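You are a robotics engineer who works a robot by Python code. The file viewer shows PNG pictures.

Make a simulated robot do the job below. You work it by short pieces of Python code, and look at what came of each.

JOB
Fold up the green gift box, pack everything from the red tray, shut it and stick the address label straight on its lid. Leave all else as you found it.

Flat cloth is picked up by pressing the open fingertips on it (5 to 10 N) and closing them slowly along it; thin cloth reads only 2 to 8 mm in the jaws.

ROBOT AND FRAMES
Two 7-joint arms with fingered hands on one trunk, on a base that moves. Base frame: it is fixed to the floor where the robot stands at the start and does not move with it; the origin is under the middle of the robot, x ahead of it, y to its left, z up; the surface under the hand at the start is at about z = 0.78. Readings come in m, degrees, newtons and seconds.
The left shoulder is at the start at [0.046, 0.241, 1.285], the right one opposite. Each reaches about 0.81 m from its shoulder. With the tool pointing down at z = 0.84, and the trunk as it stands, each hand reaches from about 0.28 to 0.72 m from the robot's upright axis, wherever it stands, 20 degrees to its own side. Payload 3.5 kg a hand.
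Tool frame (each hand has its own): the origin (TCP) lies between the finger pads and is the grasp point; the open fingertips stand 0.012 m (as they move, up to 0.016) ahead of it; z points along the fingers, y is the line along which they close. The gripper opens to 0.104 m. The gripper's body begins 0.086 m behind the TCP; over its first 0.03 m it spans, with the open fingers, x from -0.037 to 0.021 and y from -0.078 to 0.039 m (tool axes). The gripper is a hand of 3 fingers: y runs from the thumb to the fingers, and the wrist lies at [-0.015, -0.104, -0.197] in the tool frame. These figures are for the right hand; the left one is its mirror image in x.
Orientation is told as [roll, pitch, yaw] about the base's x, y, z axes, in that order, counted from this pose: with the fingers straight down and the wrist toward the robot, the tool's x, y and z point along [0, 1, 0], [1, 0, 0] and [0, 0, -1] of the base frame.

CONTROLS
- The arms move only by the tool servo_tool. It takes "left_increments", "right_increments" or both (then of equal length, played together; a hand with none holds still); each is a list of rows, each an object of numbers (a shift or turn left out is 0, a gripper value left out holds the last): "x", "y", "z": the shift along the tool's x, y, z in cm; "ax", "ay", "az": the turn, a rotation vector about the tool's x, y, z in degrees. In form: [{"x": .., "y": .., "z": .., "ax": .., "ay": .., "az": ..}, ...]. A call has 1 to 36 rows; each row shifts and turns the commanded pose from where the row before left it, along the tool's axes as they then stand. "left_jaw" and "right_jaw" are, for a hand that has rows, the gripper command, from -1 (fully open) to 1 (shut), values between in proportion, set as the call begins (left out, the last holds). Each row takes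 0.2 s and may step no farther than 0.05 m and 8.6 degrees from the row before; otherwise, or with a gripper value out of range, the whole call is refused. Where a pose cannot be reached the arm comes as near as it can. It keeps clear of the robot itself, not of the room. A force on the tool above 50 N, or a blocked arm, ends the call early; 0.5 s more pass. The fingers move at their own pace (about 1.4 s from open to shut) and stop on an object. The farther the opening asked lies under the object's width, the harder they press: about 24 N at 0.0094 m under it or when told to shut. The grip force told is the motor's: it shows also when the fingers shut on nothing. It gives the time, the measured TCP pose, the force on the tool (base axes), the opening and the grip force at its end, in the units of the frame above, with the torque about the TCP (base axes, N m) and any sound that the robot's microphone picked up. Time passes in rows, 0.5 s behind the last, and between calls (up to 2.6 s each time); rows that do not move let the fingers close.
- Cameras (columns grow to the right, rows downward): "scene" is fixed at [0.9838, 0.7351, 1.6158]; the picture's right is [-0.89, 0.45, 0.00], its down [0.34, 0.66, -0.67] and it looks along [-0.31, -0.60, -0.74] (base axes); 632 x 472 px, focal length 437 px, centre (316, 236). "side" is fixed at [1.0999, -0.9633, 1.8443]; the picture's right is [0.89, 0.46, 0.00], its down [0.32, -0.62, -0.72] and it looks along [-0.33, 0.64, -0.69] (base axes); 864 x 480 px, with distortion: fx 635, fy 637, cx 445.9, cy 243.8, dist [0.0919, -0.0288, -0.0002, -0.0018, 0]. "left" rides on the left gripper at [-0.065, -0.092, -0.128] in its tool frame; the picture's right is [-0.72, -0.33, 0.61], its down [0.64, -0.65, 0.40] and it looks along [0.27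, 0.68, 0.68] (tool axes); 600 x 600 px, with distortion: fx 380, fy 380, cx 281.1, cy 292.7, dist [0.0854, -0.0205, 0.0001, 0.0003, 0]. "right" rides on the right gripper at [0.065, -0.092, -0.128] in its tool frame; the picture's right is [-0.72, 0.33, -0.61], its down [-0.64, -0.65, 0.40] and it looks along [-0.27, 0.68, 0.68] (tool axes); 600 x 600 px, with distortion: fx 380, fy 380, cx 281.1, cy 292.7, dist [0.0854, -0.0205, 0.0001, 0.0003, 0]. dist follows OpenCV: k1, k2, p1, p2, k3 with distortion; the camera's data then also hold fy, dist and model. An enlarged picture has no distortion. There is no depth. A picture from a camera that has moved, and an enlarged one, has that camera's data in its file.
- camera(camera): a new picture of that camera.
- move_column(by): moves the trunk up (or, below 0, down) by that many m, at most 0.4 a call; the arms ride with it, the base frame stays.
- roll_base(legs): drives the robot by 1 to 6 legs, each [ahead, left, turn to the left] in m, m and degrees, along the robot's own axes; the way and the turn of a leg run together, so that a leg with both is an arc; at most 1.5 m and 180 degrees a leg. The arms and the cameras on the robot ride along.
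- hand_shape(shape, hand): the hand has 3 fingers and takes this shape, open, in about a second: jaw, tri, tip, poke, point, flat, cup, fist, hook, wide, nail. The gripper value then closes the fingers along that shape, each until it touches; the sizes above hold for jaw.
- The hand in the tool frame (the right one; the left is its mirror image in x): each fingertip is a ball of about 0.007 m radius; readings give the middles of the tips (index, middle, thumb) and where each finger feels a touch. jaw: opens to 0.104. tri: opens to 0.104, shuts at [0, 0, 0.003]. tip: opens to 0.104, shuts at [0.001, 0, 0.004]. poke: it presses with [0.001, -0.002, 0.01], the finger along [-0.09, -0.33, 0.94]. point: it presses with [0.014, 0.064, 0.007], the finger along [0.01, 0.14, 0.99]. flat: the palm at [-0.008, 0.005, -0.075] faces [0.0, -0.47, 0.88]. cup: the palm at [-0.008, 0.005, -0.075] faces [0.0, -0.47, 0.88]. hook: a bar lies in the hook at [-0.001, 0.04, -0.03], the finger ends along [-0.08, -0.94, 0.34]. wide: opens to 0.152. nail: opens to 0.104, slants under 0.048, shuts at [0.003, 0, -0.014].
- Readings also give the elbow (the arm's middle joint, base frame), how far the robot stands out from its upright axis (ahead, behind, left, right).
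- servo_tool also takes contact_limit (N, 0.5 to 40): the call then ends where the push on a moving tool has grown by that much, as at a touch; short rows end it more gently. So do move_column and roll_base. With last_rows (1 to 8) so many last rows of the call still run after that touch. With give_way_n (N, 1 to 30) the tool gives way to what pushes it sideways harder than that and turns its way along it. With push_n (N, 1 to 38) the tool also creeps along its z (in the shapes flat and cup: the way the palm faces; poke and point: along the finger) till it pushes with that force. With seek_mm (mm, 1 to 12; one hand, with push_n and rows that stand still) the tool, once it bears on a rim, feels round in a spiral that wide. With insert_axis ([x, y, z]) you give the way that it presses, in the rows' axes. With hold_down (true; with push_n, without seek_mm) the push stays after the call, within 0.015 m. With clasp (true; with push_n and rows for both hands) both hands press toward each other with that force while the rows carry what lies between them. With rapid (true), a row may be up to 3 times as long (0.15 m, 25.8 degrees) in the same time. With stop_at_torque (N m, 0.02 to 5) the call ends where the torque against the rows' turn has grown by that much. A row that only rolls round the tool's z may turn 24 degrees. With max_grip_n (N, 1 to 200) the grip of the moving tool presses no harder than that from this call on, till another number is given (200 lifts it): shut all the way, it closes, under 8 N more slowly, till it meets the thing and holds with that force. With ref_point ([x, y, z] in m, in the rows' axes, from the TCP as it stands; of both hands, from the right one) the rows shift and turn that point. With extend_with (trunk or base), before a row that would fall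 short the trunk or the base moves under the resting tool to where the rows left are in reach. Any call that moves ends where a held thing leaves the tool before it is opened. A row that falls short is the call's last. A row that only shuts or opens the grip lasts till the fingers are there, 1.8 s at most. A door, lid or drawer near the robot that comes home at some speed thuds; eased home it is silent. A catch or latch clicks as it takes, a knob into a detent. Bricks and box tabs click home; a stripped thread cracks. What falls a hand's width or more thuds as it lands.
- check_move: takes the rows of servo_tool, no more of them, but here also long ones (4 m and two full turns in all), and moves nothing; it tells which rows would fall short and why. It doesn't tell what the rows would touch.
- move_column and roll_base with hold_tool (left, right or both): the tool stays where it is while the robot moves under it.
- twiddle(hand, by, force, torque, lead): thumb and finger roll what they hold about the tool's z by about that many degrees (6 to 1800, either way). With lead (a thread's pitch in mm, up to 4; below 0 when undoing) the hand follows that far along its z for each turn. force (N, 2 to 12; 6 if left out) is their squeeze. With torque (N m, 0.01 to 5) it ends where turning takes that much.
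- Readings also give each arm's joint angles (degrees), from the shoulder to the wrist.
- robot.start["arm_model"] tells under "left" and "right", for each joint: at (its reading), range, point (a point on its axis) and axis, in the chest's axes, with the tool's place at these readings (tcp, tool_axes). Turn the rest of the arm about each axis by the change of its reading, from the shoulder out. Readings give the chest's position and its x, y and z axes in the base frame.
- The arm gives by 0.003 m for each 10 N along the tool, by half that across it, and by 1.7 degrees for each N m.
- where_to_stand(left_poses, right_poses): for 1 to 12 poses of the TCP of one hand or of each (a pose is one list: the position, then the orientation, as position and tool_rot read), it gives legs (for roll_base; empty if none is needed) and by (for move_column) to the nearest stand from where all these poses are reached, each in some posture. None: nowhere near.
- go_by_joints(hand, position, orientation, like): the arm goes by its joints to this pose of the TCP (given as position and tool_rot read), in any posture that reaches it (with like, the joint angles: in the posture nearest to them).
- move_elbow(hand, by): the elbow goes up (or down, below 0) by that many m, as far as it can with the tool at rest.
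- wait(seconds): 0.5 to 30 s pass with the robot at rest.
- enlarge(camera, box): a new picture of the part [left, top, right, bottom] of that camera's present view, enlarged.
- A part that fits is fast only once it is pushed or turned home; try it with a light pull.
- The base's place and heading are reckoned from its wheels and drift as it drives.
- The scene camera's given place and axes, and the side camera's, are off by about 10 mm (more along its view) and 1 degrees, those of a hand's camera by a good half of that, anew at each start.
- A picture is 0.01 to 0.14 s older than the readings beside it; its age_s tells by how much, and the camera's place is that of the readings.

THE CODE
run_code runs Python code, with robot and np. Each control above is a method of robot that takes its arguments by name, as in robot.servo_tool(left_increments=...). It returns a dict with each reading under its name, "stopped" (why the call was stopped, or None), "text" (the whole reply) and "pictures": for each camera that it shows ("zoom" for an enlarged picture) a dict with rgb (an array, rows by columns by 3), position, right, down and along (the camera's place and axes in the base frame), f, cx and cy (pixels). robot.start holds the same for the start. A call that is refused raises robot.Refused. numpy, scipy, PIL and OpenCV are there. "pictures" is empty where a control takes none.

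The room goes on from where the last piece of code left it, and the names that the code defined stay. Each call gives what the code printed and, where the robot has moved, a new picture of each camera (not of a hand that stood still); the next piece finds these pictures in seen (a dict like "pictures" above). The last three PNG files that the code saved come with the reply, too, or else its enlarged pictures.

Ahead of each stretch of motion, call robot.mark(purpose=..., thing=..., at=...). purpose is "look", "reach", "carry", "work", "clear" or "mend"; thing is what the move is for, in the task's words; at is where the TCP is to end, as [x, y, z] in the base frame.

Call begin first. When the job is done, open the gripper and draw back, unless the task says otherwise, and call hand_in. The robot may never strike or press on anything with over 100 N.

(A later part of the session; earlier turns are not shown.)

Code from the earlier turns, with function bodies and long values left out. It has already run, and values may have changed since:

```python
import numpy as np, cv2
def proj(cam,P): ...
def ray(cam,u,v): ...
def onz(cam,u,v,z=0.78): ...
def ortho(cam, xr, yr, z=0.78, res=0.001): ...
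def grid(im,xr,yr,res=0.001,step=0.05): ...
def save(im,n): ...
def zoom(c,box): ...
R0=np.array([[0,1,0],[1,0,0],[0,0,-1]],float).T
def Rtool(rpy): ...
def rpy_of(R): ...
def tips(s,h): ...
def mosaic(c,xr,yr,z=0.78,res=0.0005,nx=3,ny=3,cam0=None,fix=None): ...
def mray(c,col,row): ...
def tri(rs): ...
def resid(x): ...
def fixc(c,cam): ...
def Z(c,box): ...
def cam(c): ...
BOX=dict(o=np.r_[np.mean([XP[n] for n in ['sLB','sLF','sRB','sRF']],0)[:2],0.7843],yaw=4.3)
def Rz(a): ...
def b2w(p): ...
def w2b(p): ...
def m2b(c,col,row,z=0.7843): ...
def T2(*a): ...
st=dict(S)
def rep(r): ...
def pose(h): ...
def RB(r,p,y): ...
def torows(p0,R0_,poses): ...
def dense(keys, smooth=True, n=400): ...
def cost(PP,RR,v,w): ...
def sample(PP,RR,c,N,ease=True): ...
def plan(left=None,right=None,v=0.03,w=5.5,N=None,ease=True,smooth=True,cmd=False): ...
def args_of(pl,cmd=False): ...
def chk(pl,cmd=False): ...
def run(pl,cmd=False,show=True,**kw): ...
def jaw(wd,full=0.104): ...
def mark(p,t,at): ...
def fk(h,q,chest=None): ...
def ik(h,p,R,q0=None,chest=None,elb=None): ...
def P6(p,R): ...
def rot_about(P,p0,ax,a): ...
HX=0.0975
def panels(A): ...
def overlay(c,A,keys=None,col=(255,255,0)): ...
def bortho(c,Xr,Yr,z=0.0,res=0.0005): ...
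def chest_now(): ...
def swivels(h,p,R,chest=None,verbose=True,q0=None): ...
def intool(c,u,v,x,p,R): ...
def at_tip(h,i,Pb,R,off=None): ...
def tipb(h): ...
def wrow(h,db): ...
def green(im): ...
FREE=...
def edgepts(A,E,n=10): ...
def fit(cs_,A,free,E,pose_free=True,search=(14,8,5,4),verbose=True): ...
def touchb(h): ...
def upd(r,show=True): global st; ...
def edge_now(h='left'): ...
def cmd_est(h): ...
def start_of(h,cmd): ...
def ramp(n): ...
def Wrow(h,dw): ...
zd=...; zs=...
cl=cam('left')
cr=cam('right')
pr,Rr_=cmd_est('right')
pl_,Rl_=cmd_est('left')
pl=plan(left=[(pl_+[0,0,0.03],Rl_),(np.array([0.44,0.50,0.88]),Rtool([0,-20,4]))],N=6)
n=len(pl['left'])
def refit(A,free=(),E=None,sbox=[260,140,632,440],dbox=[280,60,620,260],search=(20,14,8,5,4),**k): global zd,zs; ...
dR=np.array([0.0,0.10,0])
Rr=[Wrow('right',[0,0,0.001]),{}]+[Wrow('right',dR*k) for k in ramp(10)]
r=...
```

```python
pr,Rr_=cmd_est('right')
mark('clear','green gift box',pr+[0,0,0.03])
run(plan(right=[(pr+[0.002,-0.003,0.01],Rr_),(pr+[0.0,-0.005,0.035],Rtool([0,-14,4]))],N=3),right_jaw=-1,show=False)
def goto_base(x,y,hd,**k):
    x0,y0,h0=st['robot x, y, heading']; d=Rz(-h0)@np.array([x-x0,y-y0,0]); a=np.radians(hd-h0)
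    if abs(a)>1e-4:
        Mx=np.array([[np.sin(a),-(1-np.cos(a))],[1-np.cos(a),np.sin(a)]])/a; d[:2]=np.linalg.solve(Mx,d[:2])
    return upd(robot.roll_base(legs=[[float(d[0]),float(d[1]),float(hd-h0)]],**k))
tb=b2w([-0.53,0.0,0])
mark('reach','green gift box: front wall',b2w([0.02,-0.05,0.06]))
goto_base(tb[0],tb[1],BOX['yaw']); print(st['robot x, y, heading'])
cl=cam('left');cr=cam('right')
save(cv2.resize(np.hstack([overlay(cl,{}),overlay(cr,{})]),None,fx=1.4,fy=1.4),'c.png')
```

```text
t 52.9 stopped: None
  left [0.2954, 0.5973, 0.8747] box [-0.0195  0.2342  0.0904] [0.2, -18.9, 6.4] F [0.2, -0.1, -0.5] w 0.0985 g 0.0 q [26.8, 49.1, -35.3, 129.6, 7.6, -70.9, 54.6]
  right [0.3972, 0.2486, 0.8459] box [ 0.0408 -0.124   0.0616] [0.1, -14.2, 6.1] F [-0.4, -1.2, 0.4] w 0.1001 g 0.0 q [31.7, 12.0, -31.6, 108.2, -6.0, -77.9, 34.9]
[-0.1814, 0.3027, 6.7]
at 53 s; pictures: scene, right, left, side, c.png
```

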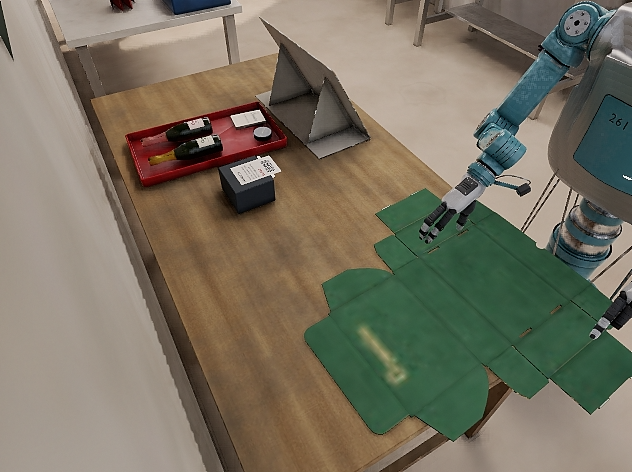

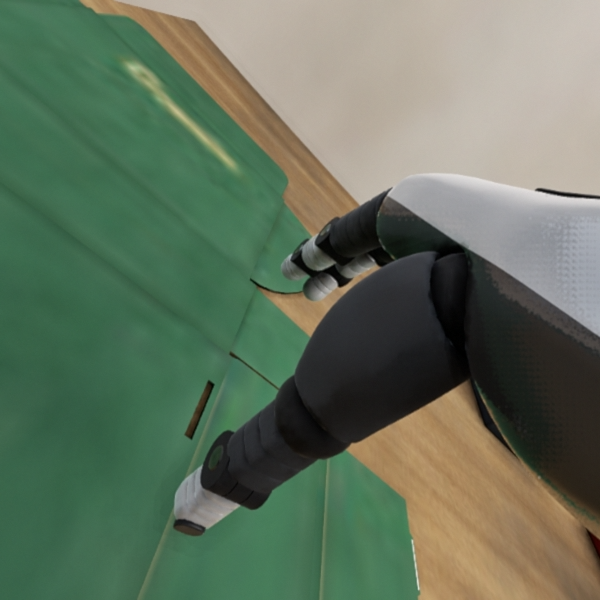

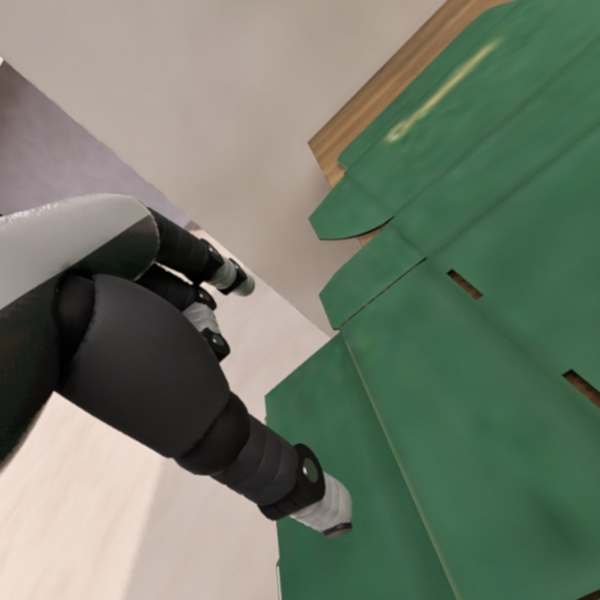

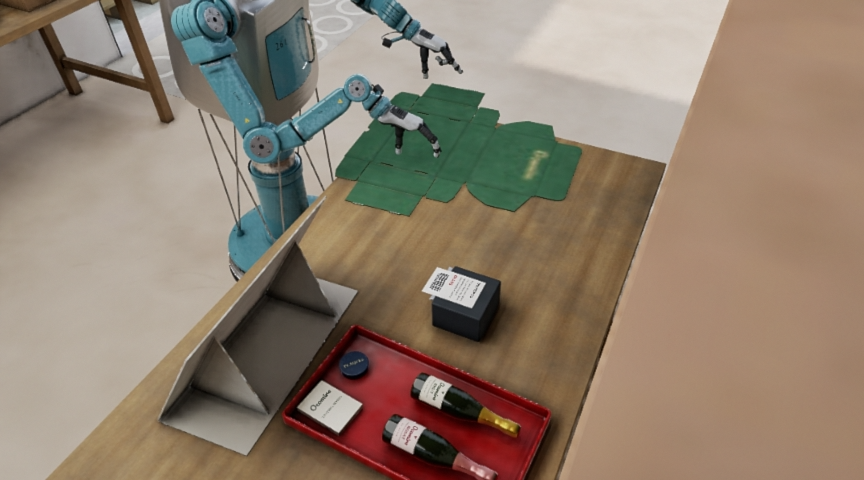

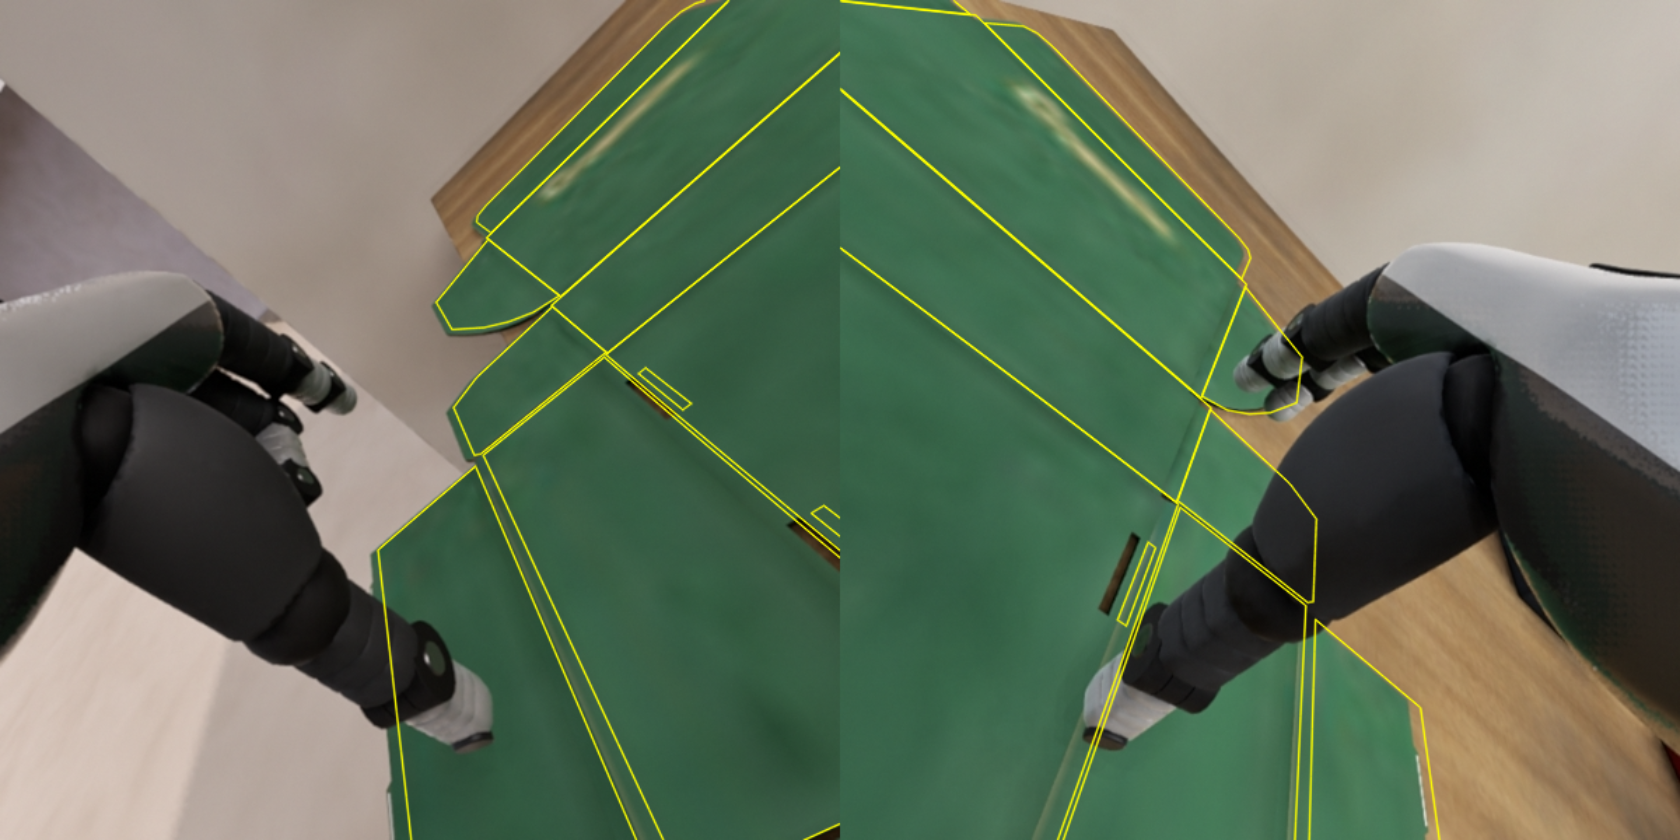

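```python
ODO=dict(R=np.eye(3),t=np.zeros(3))   # true -> reckoned
_fix0=fixc
def fixc(c,cam_):
    o=_fix0(c,cam_)
    if c in('scene','side'):
        o['position']=ODO['R']@o['position']+ODO['t']
        for k in['right','down','along']: o[k]=ODO['R']@o[k]
    return o
def odo_update(old):
    dR=Rz(BOX['yaw']-old['yaw']); ODO['R']=dR@ODO['R']; ODO['t']=dR@(ODO['t']-old['o'])+BOX['o']; print('odo',ODO['t'].round(4),rpy_of(ODO['R']@R0).round(2))
def t2o(p): return np.asarray(p,float)@ODO['R'].T+ODO['t']
refit({},sbox=[260,160,632,460],search=(8,5,4))
old=dict(BOX); BOX['o']=BOX['o']+[-0.002,0.007,0]
fit([cl,cr],{},[],FREE,search=(14,8,5,4)); odo_update(old)
save(cv2.resize(np.hstack([overlay(cl,{}),overlay(cr,{})]),None,fx=1.4,fy=1.4),'c.png')
print('table corner in box',w2b(t2o([0.204,0.546,0.78])),w2b(t2o([0.2155,0.2,0.78])),w2b(t2o([0.616,0.56,0.78])))
```

```text
fit 252 med 0.53 mm [0.3421 0.3677 0.7843] 6.67 {}
fit 104 med 1.18 mm [0.3368 0.373  0.7843] 6.33 {}
odo [-0.0074  0.0073  0.    ] [ 0.    0.   -0.34]
table corner in box [-0.11641806  0.19308746 -0.0043    ] [-0.14520316 -0.15190481 -0.0043    ] [ 0.29441759  0.15911586 -0.0043    ]
at 53 s; pictures: c.png
```

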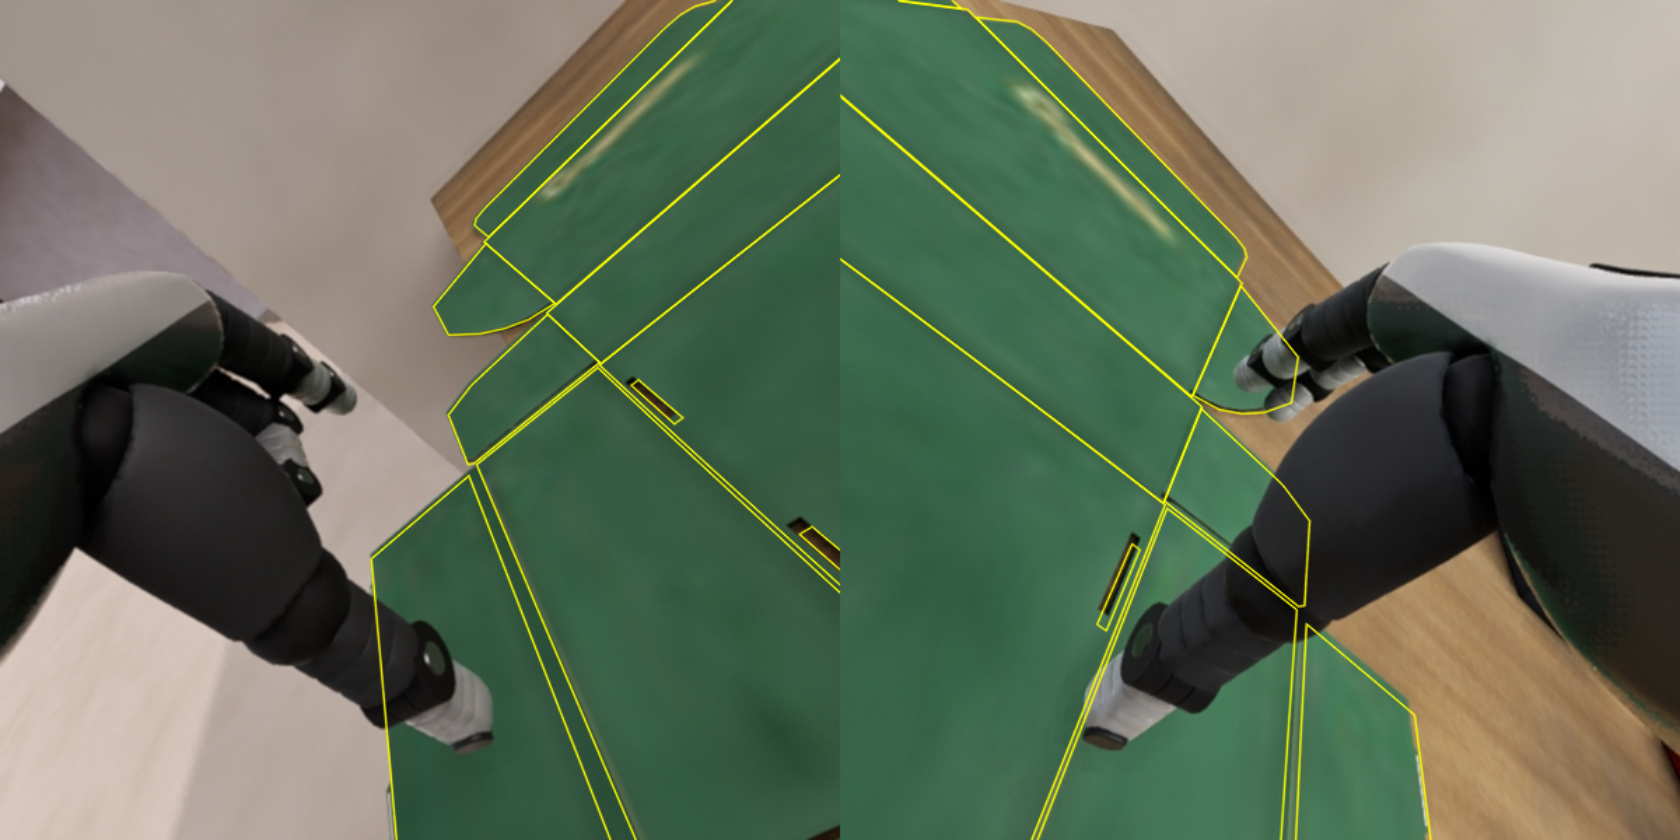

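```python
old=dict(BOX); BOX['o']=b2w([0.0028,0,0]); odo_update(old)
Rl=RB(0,-28,0); offT=[-0.001,-0.031,-0.0135]
k1=at_tip('left',2,[-0.13,0.17,0.075],RB(0,-22,0),offT)
k2=at_tip('left',2,[-0.20,0.10,0.03],Rl,offT)
k3=at_tip('left',2,[-0.203,0.095,-0.008],Rl,offT)
k4=at_tip('left',2,[-0.19,0.095,-0.0165],Rl,offT)
pl=plan(left=[k1,k2,k3,k4],right=[(b2w([0.032,-0.085,0.035]),RB(0,-2,0)),(b2w([0.03,-0.075,0.0125]),RB(0,0,0))],v=0.025)
r=chk(pl)
if 'short' not in r['text']:
    mark('reach','green gift box: front wall',k4[0])
    run(pl,left_jaw=jaw(0.046),right_jaw=jaw(0.085)); print(tipb('left'),st['left_fingertips'],tipb('right'))
    mark('work','green gift box: hold the floor down',b2w([0.03,-0.075,0.01]))
    r=upd(robot.servo_tool(right_increments=[{}]*3,push_n=12,hold_down=True))
    cl=cam('left'); save(overlay(cl,{}),'a.png')
```

```text
odo [-0.0046  0.0076  0.    ] [ 0.    0.   -0.34]
{'left': 11, 'right': 11} left hand would fall short: row 8 (row 8: the arm would meet the robot's body; short by 0.007 m and 0.0 degrees; another posture of the arm reaches the last pose; with extend_with the robot looks for a place from which the rows are in reach)
left fingertips at the last pose, as now bent (base frame): [[0.225, 0.458, 0.796], [0.147, 0.458, 0.81], [0.122, 0.447, 0.74]]
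right fingertips at the last pose, as now bent (base frame): [[0.435, 0.314, 0.794], [0.438, 0.297, 0.793], [0.319, 0.296, 0.795]]
at 53 s; pictures: scene, side
```

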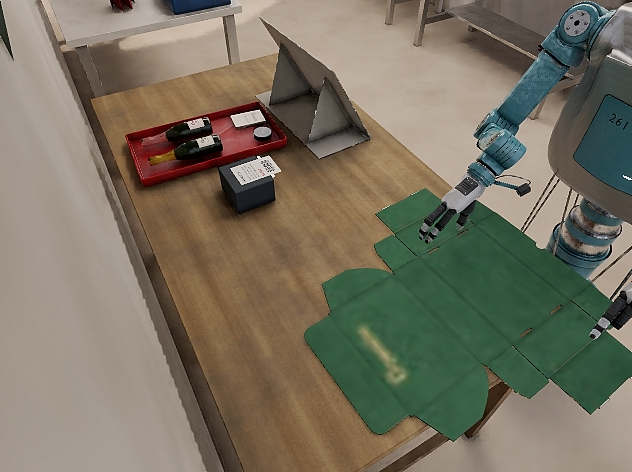

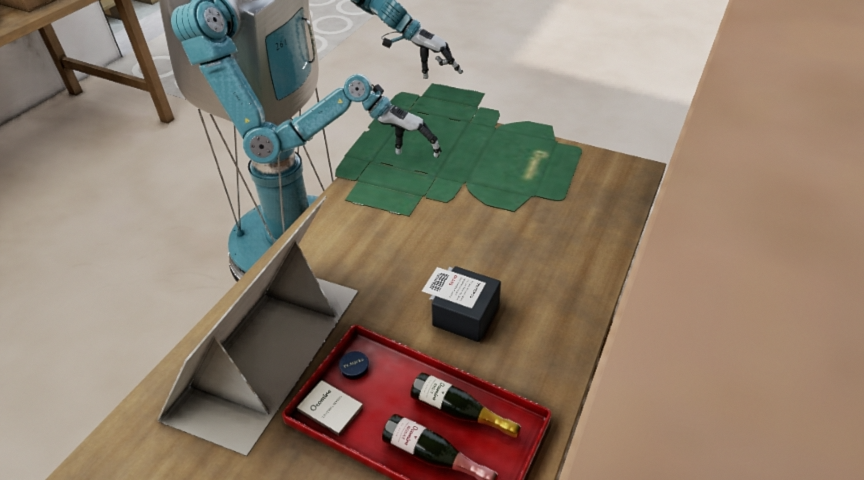

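```python
Rl=RB(0,-28,-20); YF=0.11
k1=at_tip('left',2,[-0.13,0.18,0.075],RB(0,-22,-10),offT)
k2=at_tip('left',2,[-0.196,YF+0.008,0.03],Rl,offT)
k3=at_tip('left',2,[-0.198,YF+0.004,-0.008],Rl,offT)
k4=at_tip('left',2,[-0.188,YF,-0.0165],Rl,offT)
pl=plan(left=[k1,k2,k3,k4],right=[(b2w([0.032,-0.085,0.035]),RB(0,-2,0)),(b2w([0.03,-0.075,0.0125]),RB(0,0,0))],v=0.022)
r=chk(pl)
if 'short' not in r['text']:
    mark('reach','green gift box: front wall',k4[0])
    run(pl,left_jaw=jaw(0.046),right_jaw=jaw(0.085)); print(tipb('left'),st['left_fingertips'],tipb('right'))
    mark('work','green gift box: hold the floor down',b2w([0.03,-0.075,0.01]))
    r=upd(robot.servo_tool(right_increments=[{}]*3,push_n=12,hold_down=True))
    cl=cam('left'); save(overlay(cl,{}),'a.png')
```

```text
{'left': 12, 'right': 12} every row is in reach
left fingertips at the last pose, as now bent (base frame): [[0.224, 0.443, 0.796], [0.151, 0.471, 0.81], [0.123, 0.468, 0.74]]
right fingertips at the last pose, as now bent (base frame): [[0.435, 0.314, 0.794], [0.438, 0.297, 0.793], [0.32, 0.296, 0.795]]
t 55.6 stopped: None
  left [0.173, 0.4579, 0.7703] box [-0.1563  0.1025 -0.014 ] [0.1, -27.8, -13.6] F [0.4, -0.2, -0.4] w 0.0462 g 0.1 q [-0.1, 42.3, -50.7, 129.7, -37.4, -46.0, 63.9]
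  right [0.3783, 0.3007, 0.7972] box [ 0.0304 -0.0764  0.0129] [0.1, 0.0, 6.3] F [-0.9, -0.1, -0.5] w 0.0822 g 0.0 q [41.7, 9.1, -43.2, 93.6, 3.4, -84.1, 43.8]
   left joints allow a turn about the tool's z of [110.0, -60.0]
   right joints allow a turn about the tool's z of [90.0, -120.0]
[[-0.1378  0.0945  0.0125]
 [-0.1767  0.1194  0.0261]
 [-0.1888  0.1134 -0.0148]] [[-0.0012, 0.0301, -0.0141], [0.009, -0.0034, -0.0471], [-0.0008, -0.0307, -0.0153]] [[ 0.0799 -0.07    0.0091]
 [ 0.0808 -0.0868  0.0082]
 [-0.0202 -0.0762  0.011 ]]
t 56.7 stopped: None
  left [0.1724, 0.4567, 0.7708] box [-0.157   0.1013 -0.0135] [0.1, -27.8, -13.6] F [0.5, 0.1, 0.0] w 0.0462 g 0.0 q [-0.1, 42.4, -50.7, 129.7, -37.3, -46.0, 63.9]
  right [0.3807, 0.3033, 0.794] box [ 0.0331 -0.0741  0.0097] [0.1, -0.7, 6.3] F [-1.2, -1.4, 12.7] w 0.0847 g 0.1 q [41.3, 9.0, -43.3, 92.9, 2.6, -82.7, 44.1]
   left_mean force [0.12, 0.17, 0.0]
   right_mean force [-0.21, -0.91, 7.87]
   right_still pressing with 12
   right_touch [None, [-0.0094, 0.049, 0.0119], [0.0024, -0.0557, 0.0093]]
   right joints allow a turn about the tool's z of [90.0, -120.0]
at 57 s; pictures: scene, right, left, side, a.png
```

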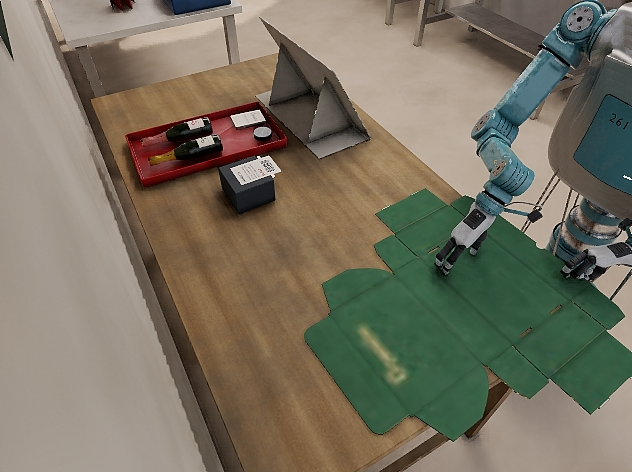

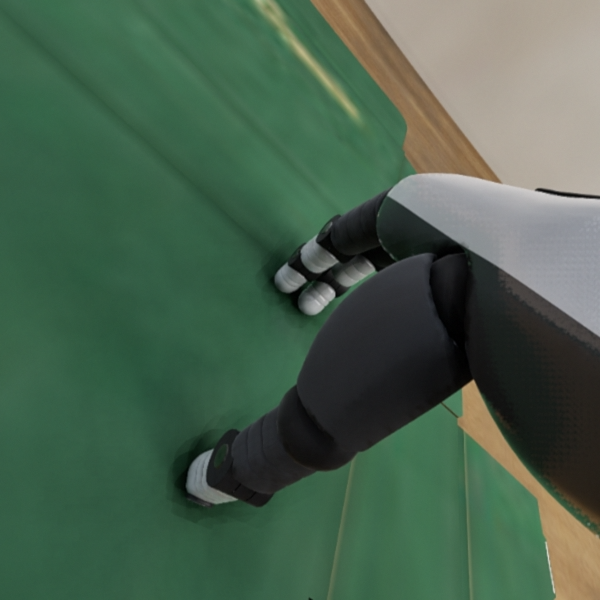

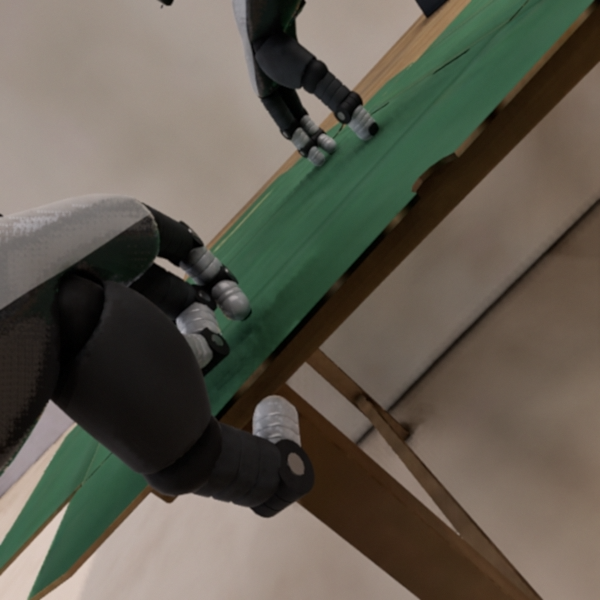

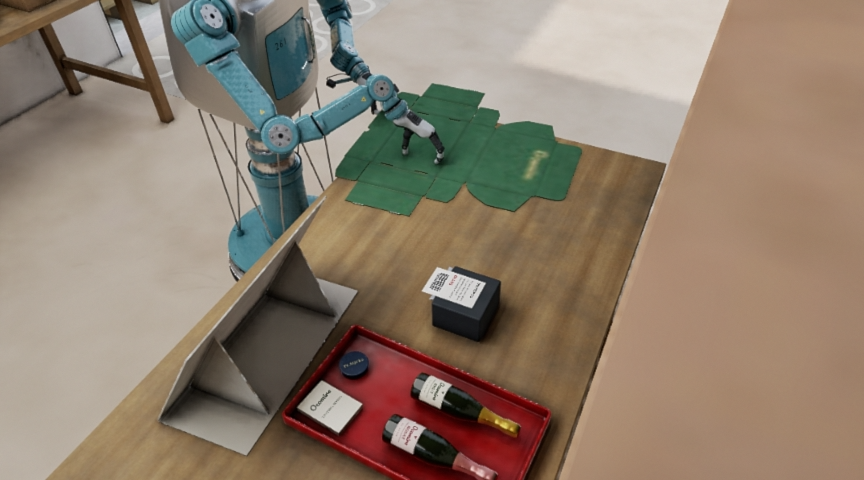

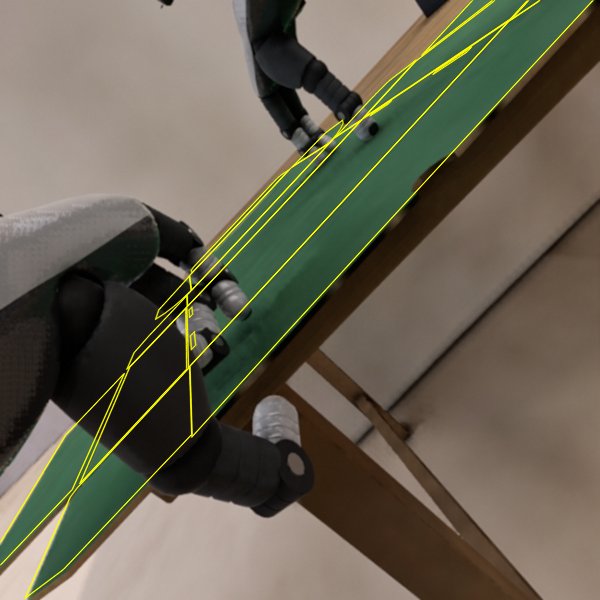

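```python
offT=np.array(st['left_fingertips'][2])
def fw_pt(th,r,n,Y):
    t=np.radians(th); return [-HX-r*np.cos(t)-n*np.sin(t),Y,r*np.sin(t)-n*np.cos(t)]
keys=[at_tip('left',2,[-0.176,YF,-0.015],Rl,offT)]
for th in range(0,116,10):
    th=min(th+5,115) if th else 0
    keys.append(at_tip('left',2,fw_pt(th,np.interp(th,[0,50,115],[0.071,0.065,0.064]),0.0115,YF),RB(0,np.interp(th,[0,60,115],[-28,-28,-18]),np.interp(th,[0,115],[-20,-8])),offT))
pl=plan(left=keys,v=0.012); pl['left']+=[pl['left'][-1]]*3
r=chk(pl)
if 'short' not in r['text']:
    mark('work','green gift box: front wall',keys[-1][0])
    run(pl); print(tipb('left'),touchb('left'))
    zs=Z('scene',[330,160,632,400]); zd=Z('side',[300,60,540,240])
    save(overlay(zs,{'f':115},keys=['f']),'a.png');save(overlay(zd,{'f':115},keys=['f']),'b.png')
```

```text
{'left': 16} every row is in reach
left fingertips at the last pose, as now bent (base frame): [[0.306, 0.471, 0.864], [0.264, 0.482, 0.885], [0.248, 0.472, 0.846]]
t 60.4 stopped: None
  left [0.2794, 0.4719, 0.8413] box [-0.049   0.1046  0.057 ] [-0.1, -18.3, -2.1] F [-3.8, 2.1, -0.8] w 0.0458 g 0.0 q [25.3, 29.8, -45.0, 127.6, -5.5, -75.3, 47.3]
  right [0.3816, 0.3034, 0.7949] box [ 0.034  -0.0741  0.0106] [0.1, -0.6, 6.2] F [2.2, -1.2, 13.6] w 0.0821 g 0.6 q [41.4, 8.9, -43.2, 92.6, 2.8, -82.7, 44.0]
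   left_mean force [-3.51, 1.81, -0.24]
   left_touch [None, None, [-0.0021, -0.0249, -0.0149]]
   right_mean force [2.35, -0.81, 10.88]
   right_still pressing with 12
   right_touch [None, [-0.01, 0.0496, 0.0118], [0.0043, -0.0532, 0.0103]]
   left joints allow a turn about the tool's z of [290.0, -80.0]
[[-0.0253  0.0999  0.0798]
 [-0.0655  0.1163  0.1006]
 [-0.0827  0.1088  0.0619]] [None, None, array([-0.0773,  0.1067,  0.0633])]
at 60 s; pictures: scene, left, side, a.png, b.png
```

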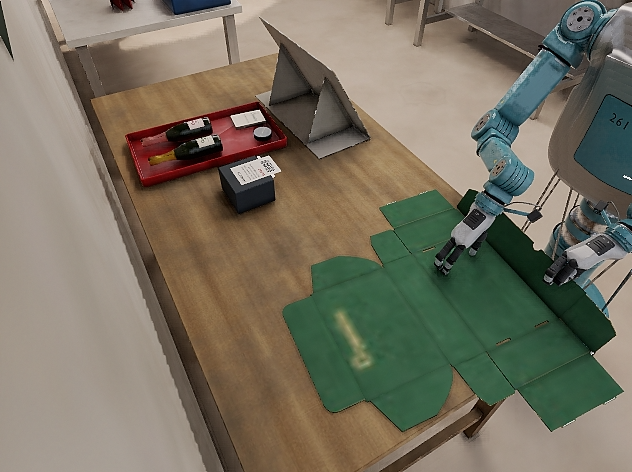

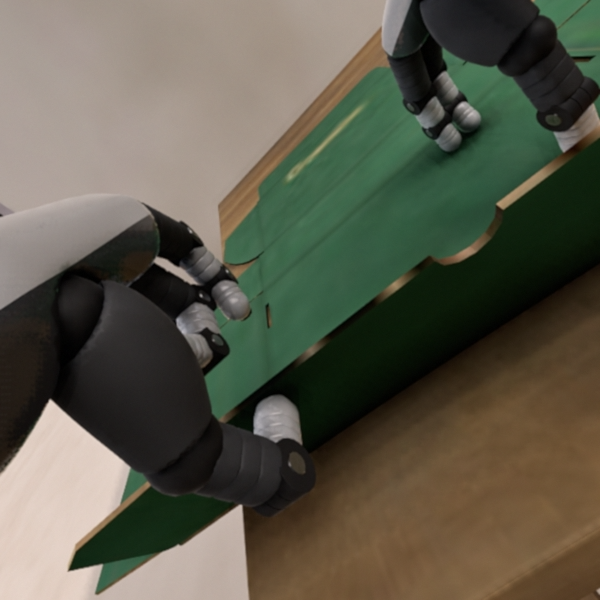

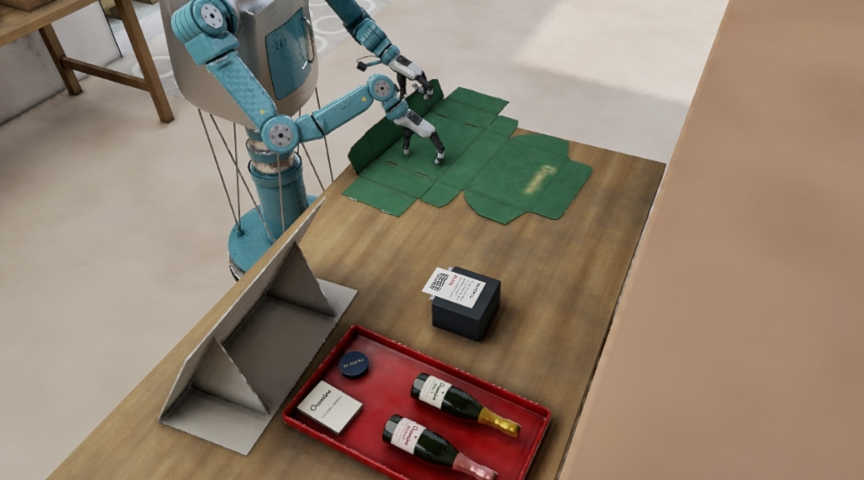

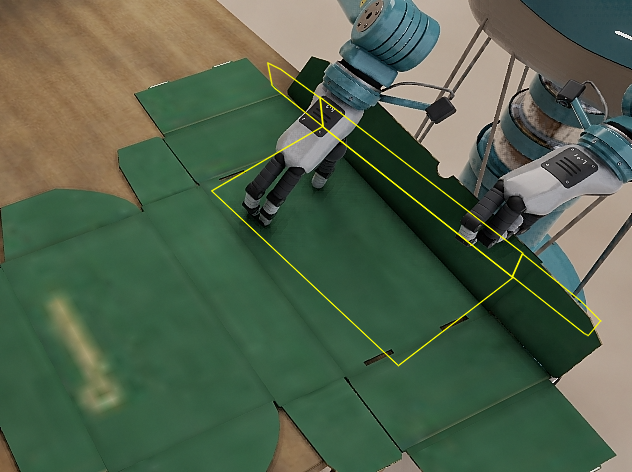

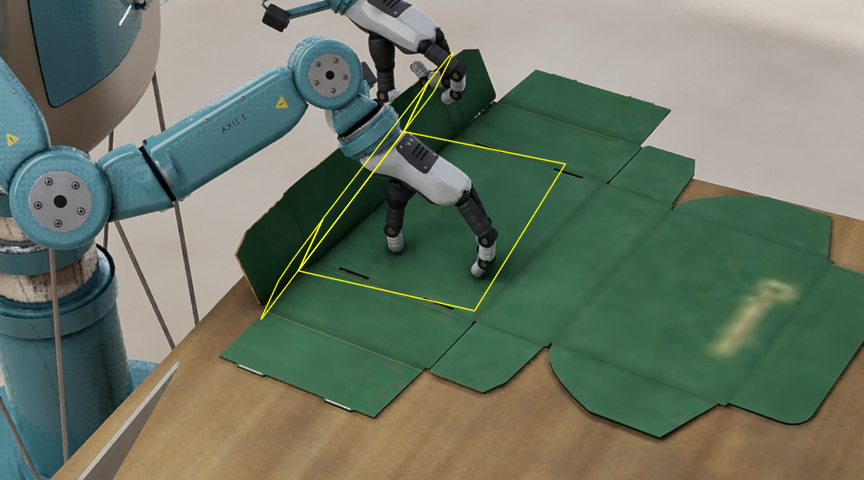

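```python
hold=pose('right')[0].copy(); hold[2]=0.7843
def turn_box(da,about):
    BOX['o']=about+Rz(da)@(BOX['o']-about); BOX['yaw']+=da
turn_box(-9.5,hold)
EN={k:v for k,v in FREE.items() if not k.startswith('f')}
refit({},E=EN,search=(30,20,14,8,5,4))
A=fit([zs,zd],{'f':82},['f'],{k:FREE[k] for k in('f','feL','feR')},pose_free=False)
cl=cam('left')
A=fit([zs,zd,cl],A,['f'],{k:FREE[k] for k in('f','feL','feR')},pose_free=False)
save(overlay(zs,A),'a.png');save(overlay(zd,A),'b.png');save(overlay(cl,A),'c.png'); print(tipb('left'),tipb('right'))
```

```text
fit 248 med 0.40 mm [0.3724 0.376  0.7843] -3.8 {}
fit 26 med 0.48 mm [0.3724 0.376  0.7843] -3.8 {'f': np.float64(69.9)}
fit 33 med 0.63 mm [0.3724 0.376  0.7843] -3.8 {'f': np.float64(68.5)}
[[-0.075   0.089   0.0798]
 [-0.1174  0.098   0.1006]
 [-0.1331  0.0877  0.0619]] [[ 0.0612 -0.0577  0.0078]
 [ 0.0648 -0.075   0.007 ]
 [-0.0327 -0.0809  0.007 ]]
at 60 s; pictures: a.png, b.png, c.png
```

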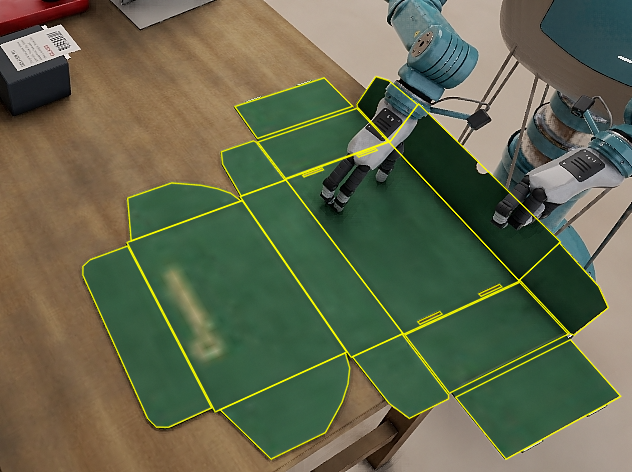

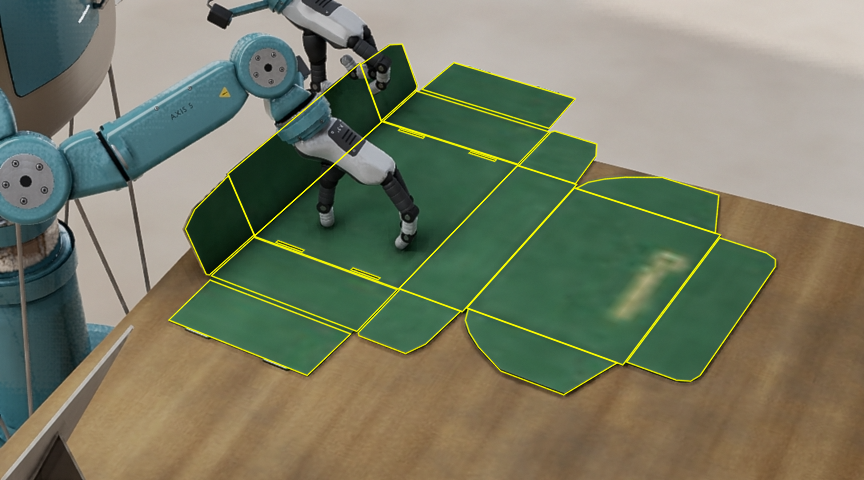

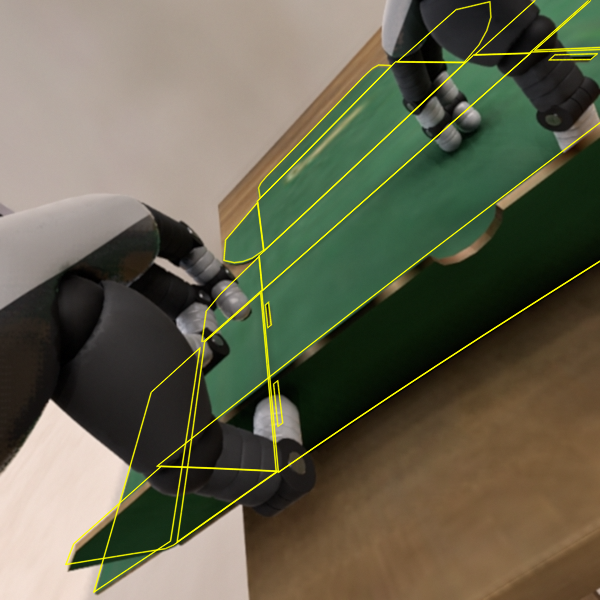

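```python
mark('work','green gift box: hold the floor down',pose('right')[0])
r=upd(robot.servo_tool(right_increments=[{}]*3,push_n=26,hold_down=True))
YF=0.088
keys=[at_tip('left',2,fw_pt(th,0.066,0.0105,YF),RB(0,-18,0),offT) for th in (80,90,100,110,121)]
pl=plan(left=keys,v=0.010); pl['left']+=[pl['left'][-1]]*3
r=chk(pl)
if 'short' not in r['text']:
    mark('work','green gift box: front wall',keys[-1][0])
    run(pl); print(tipb('left'),touchb('left'))
    refit({},E=EN)
    A=fit([zs,zd,cam('left')],{'f':118},['f'],{k:FREE[k] for k in('f','feL','feR')},pose_free=False)
    save(overlay(zs,A,keys=['f']),'a.png');save(overlay(zd,A,keys=['f']),'b.png')
```

```text
t 61.3 stopped: None
  left [0.2791, 0.4716, 0.8414] box [-0.0995  0.0891  0.0571] [-0.1, -18.3, -2.1] F [-3.2, 1.4, -0.3] w 0.0461 g 0.0 q [25.3, 29.8, -45.1, 127.5, -5.5, -75.2, 47.3]
  right [0.3822, 0.3025, 0.7937] box [ 0.0146 -0.0727  0.0094] [0.4, -0.2, 6.1] F [3.2, -2.2, 25.1] w 0.0821 g 0.8 q [41.6, 8.7, -42.9, 91.9, 3.1, -82.5, 43.8]
   left_mean force [-3.53, 1.89, -0.31]
   left_touch [None, None, [-0.0011, -0.0248, -0.0149]]
   right_mean force [2.91, -1.75, 21.27]
   right_still pressing with 26
   right_touch [None, [-0.0098, 0.0492, 0.0106], [0.0033, -0.0541, 0.0105]]
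   right joints allow a turn about the tool's z of [90.0, -120.0]
{'left': 10} every row is in reach
left fingertips at the last pose, as now bent (base frame): [[0.366, 0.466, 0.864], [0.325, 0.479, 0.885], [0.308, 0.47, 0.846]]
t 63.5 stopped: None
  left [0.3389, 0.4698, 0.8434] box [-0.0397  0.0913  0.0591] [0.0, -18.0, -3.4] F [-2.8, -0.2, 0.5] w 0.0456 g 0.1 q [34.0, 25.9, -44.9, 115.4, 0.7, -70.7, 44.0]
  right [0.3822, 0.3026, 0.7937] box [ 0.0146 -0.0726  0.0094] [0.4, -0.2, 6.1] F [3.9, -1.5, 25.7] w 0.0821 g 0.6 q [41.7, 8.7, -42.9, 91.9, 3.1, -82.5, 43.8]
   left_mean force [-3.88, 0.13, 0.69]
   left_touch [None, None, [0.0017, -0.0251, -0.0063]]
   right_mean force [3.45, -1.85, 24.63]
   right_still pressing with 26
   right_touch [None, [-0.0097, 0.0489, 0.0109], [0.0031, -0.0555, 0.0095]]
   left joints allow a turn about the tool's z of [230.0, -90.0]
[[-0.0154  0.0903  0.0818]
 [-0.0575  0.1002  0.1028]
 [-0.0736  0.0903  0.0642]] [None, None, array([-0.0655,  0.0928,  0.0573])]
fit 250 med 0.36 mm [0.3724 0.3761 0.7843] -3.81 {}
fit 50 med 0.66 mm [0.3724 0.3761 0.7843] -3.81 {'f': np.float64(120.4)}
at 63 s; pictures: scene, left, side, a.png, b.png
```

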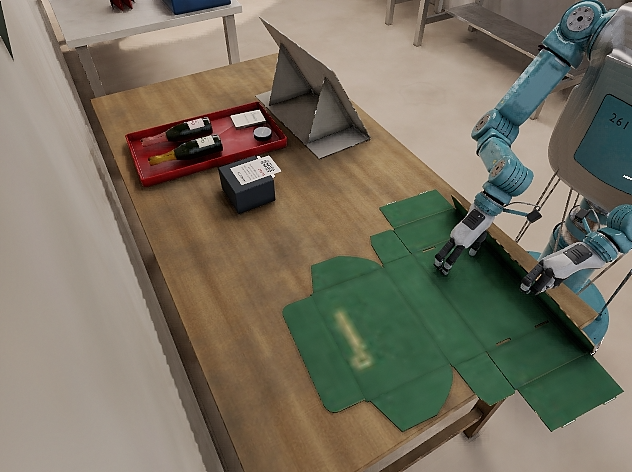

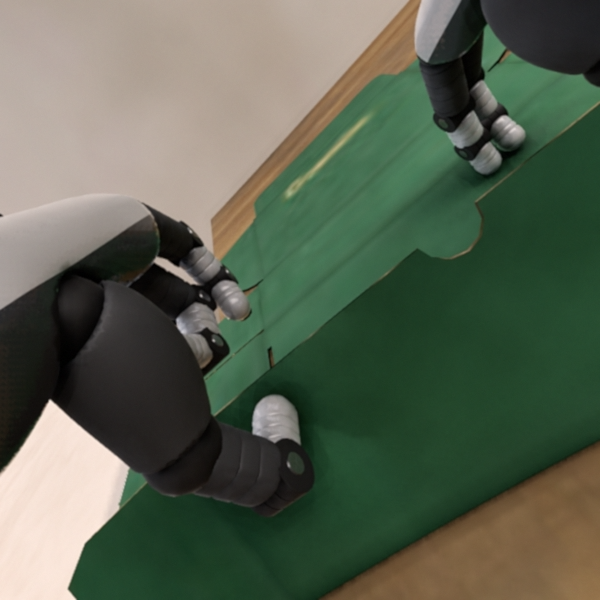

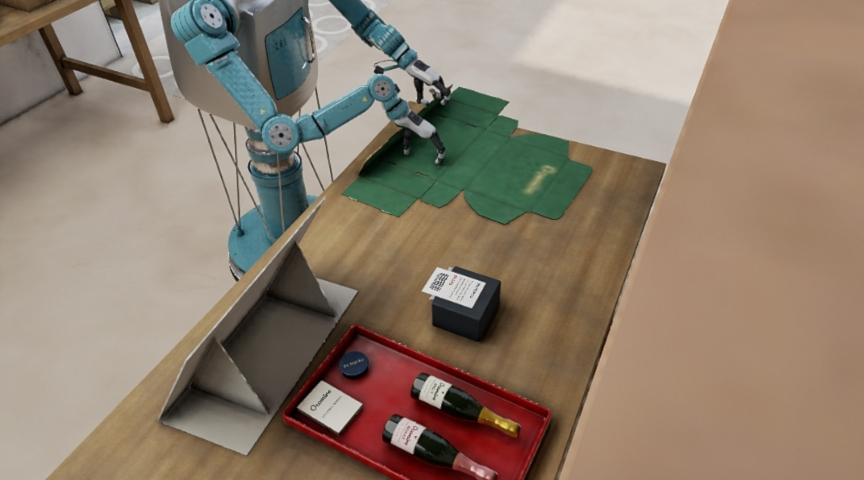

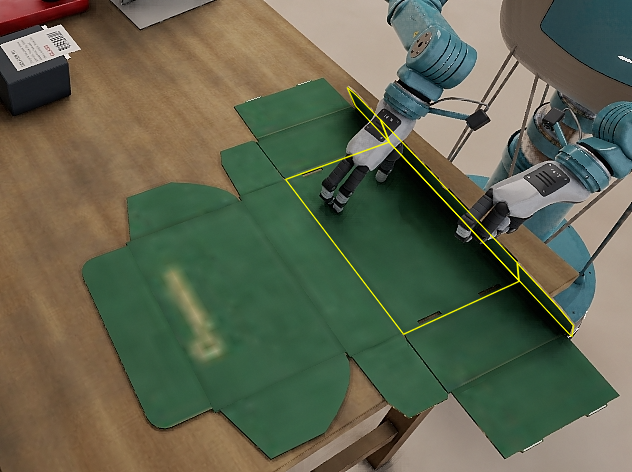

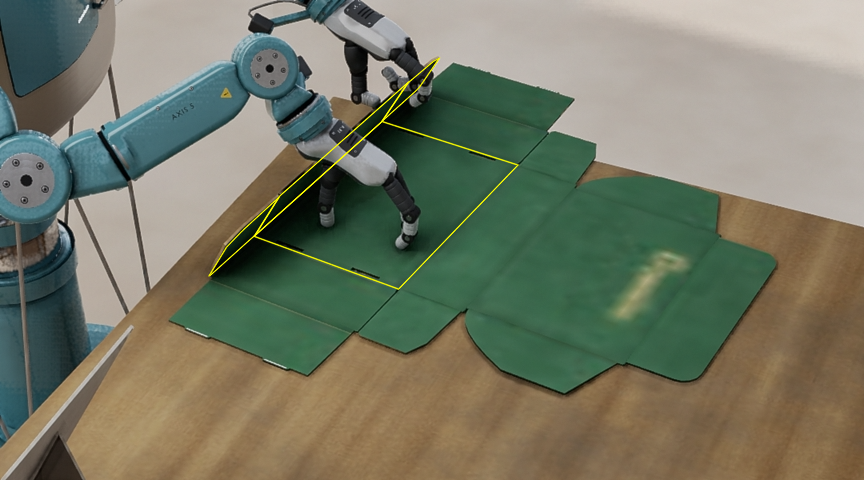

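```python
keys=[at_tip('left',2,fw_pt(95,0.066,0.0105,0.10),RB(0,-18,0),offT),at_tip('left',2,[-0.128,0.14,0.062],RB(0,-18,0),offT),at_tip('left',2,[-0.13,0.205,0.055],RB(0,-18,0),offT)]
pl=plan(left=keys,v=0.02); r=chk(pl)
if 'short' not in r['text']:
    mark('reach','green gift box: front left ear',keys[-1][0])
    run(pl); print(tipb('left'),touchb('left'))
    refit({},E=EN)
    A=fit([zs,zd,cam('left')],{'f':90},['f'],{k:FREE[k] for k in('f','feL','feR')},pose_free=False,search=(30,20,10,6))
    save(overlay(zs,A,keys=['f']),'a.png');save(overlay(zd,A,keys=['f']),'b.png')
```

```text
{'left': 8} every row is in reach
left fingertips at the last pose, as now bent (base frame): [[0.318, 0.584, 0.855], [0.276, 0.597, 0.876], [0.259, 0.588, 0.837]]
t 66.2 stopped: None
  left [0.2945, 0.5872, 0.8333] box [-0.0918  0.2055  0.049 ] [0.3, -18.0, -4.1] F [-0.3, -0.7, 0.1] w 0.0451 g 0.1 q [22.1, 49.6, -34.6, 123.1, 12.0, -55.5, 45.4]
  right [0.3823, 0.3027, 0.7937] box [ 0.0147 -0.0726  0.0094] [0.4, -0.2, 6.1] F [2.7, -2.0, 24.4] w 0.0822 g 0.3 q [41.7, 8.7, -42.9, 92.0, 3.0, -82.6, 43.8]
   left_touch [None, None, [-0.0008, -0.0227, -0.0158]]
   right_still pressing with 26
   right_touch [None, [-0.0105, 0.0489, 0.0109], [0.0025, -0.0557, 0.0103]]
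   left joints allow a turn about the tool's z of [250.0, -110.0]
[[-0.0675  0.2041  0.0717]
 [-0.1095  0.2143  0.0928]
 [-0.1251  0.2049  0.0538]] [None, None, array([-0.1182,  0.2047,  0.057 ])]
fit 249 med 0.39 mm [0.3724 0.376  0.7843] -3.81 {}
fit 30 med 0.52 mm [0.3724 0.376  0.7843] -3.81 {'f': np.float64(68.7)}
at 66 s; pictures: scene, left, side, a.png, b.png
```

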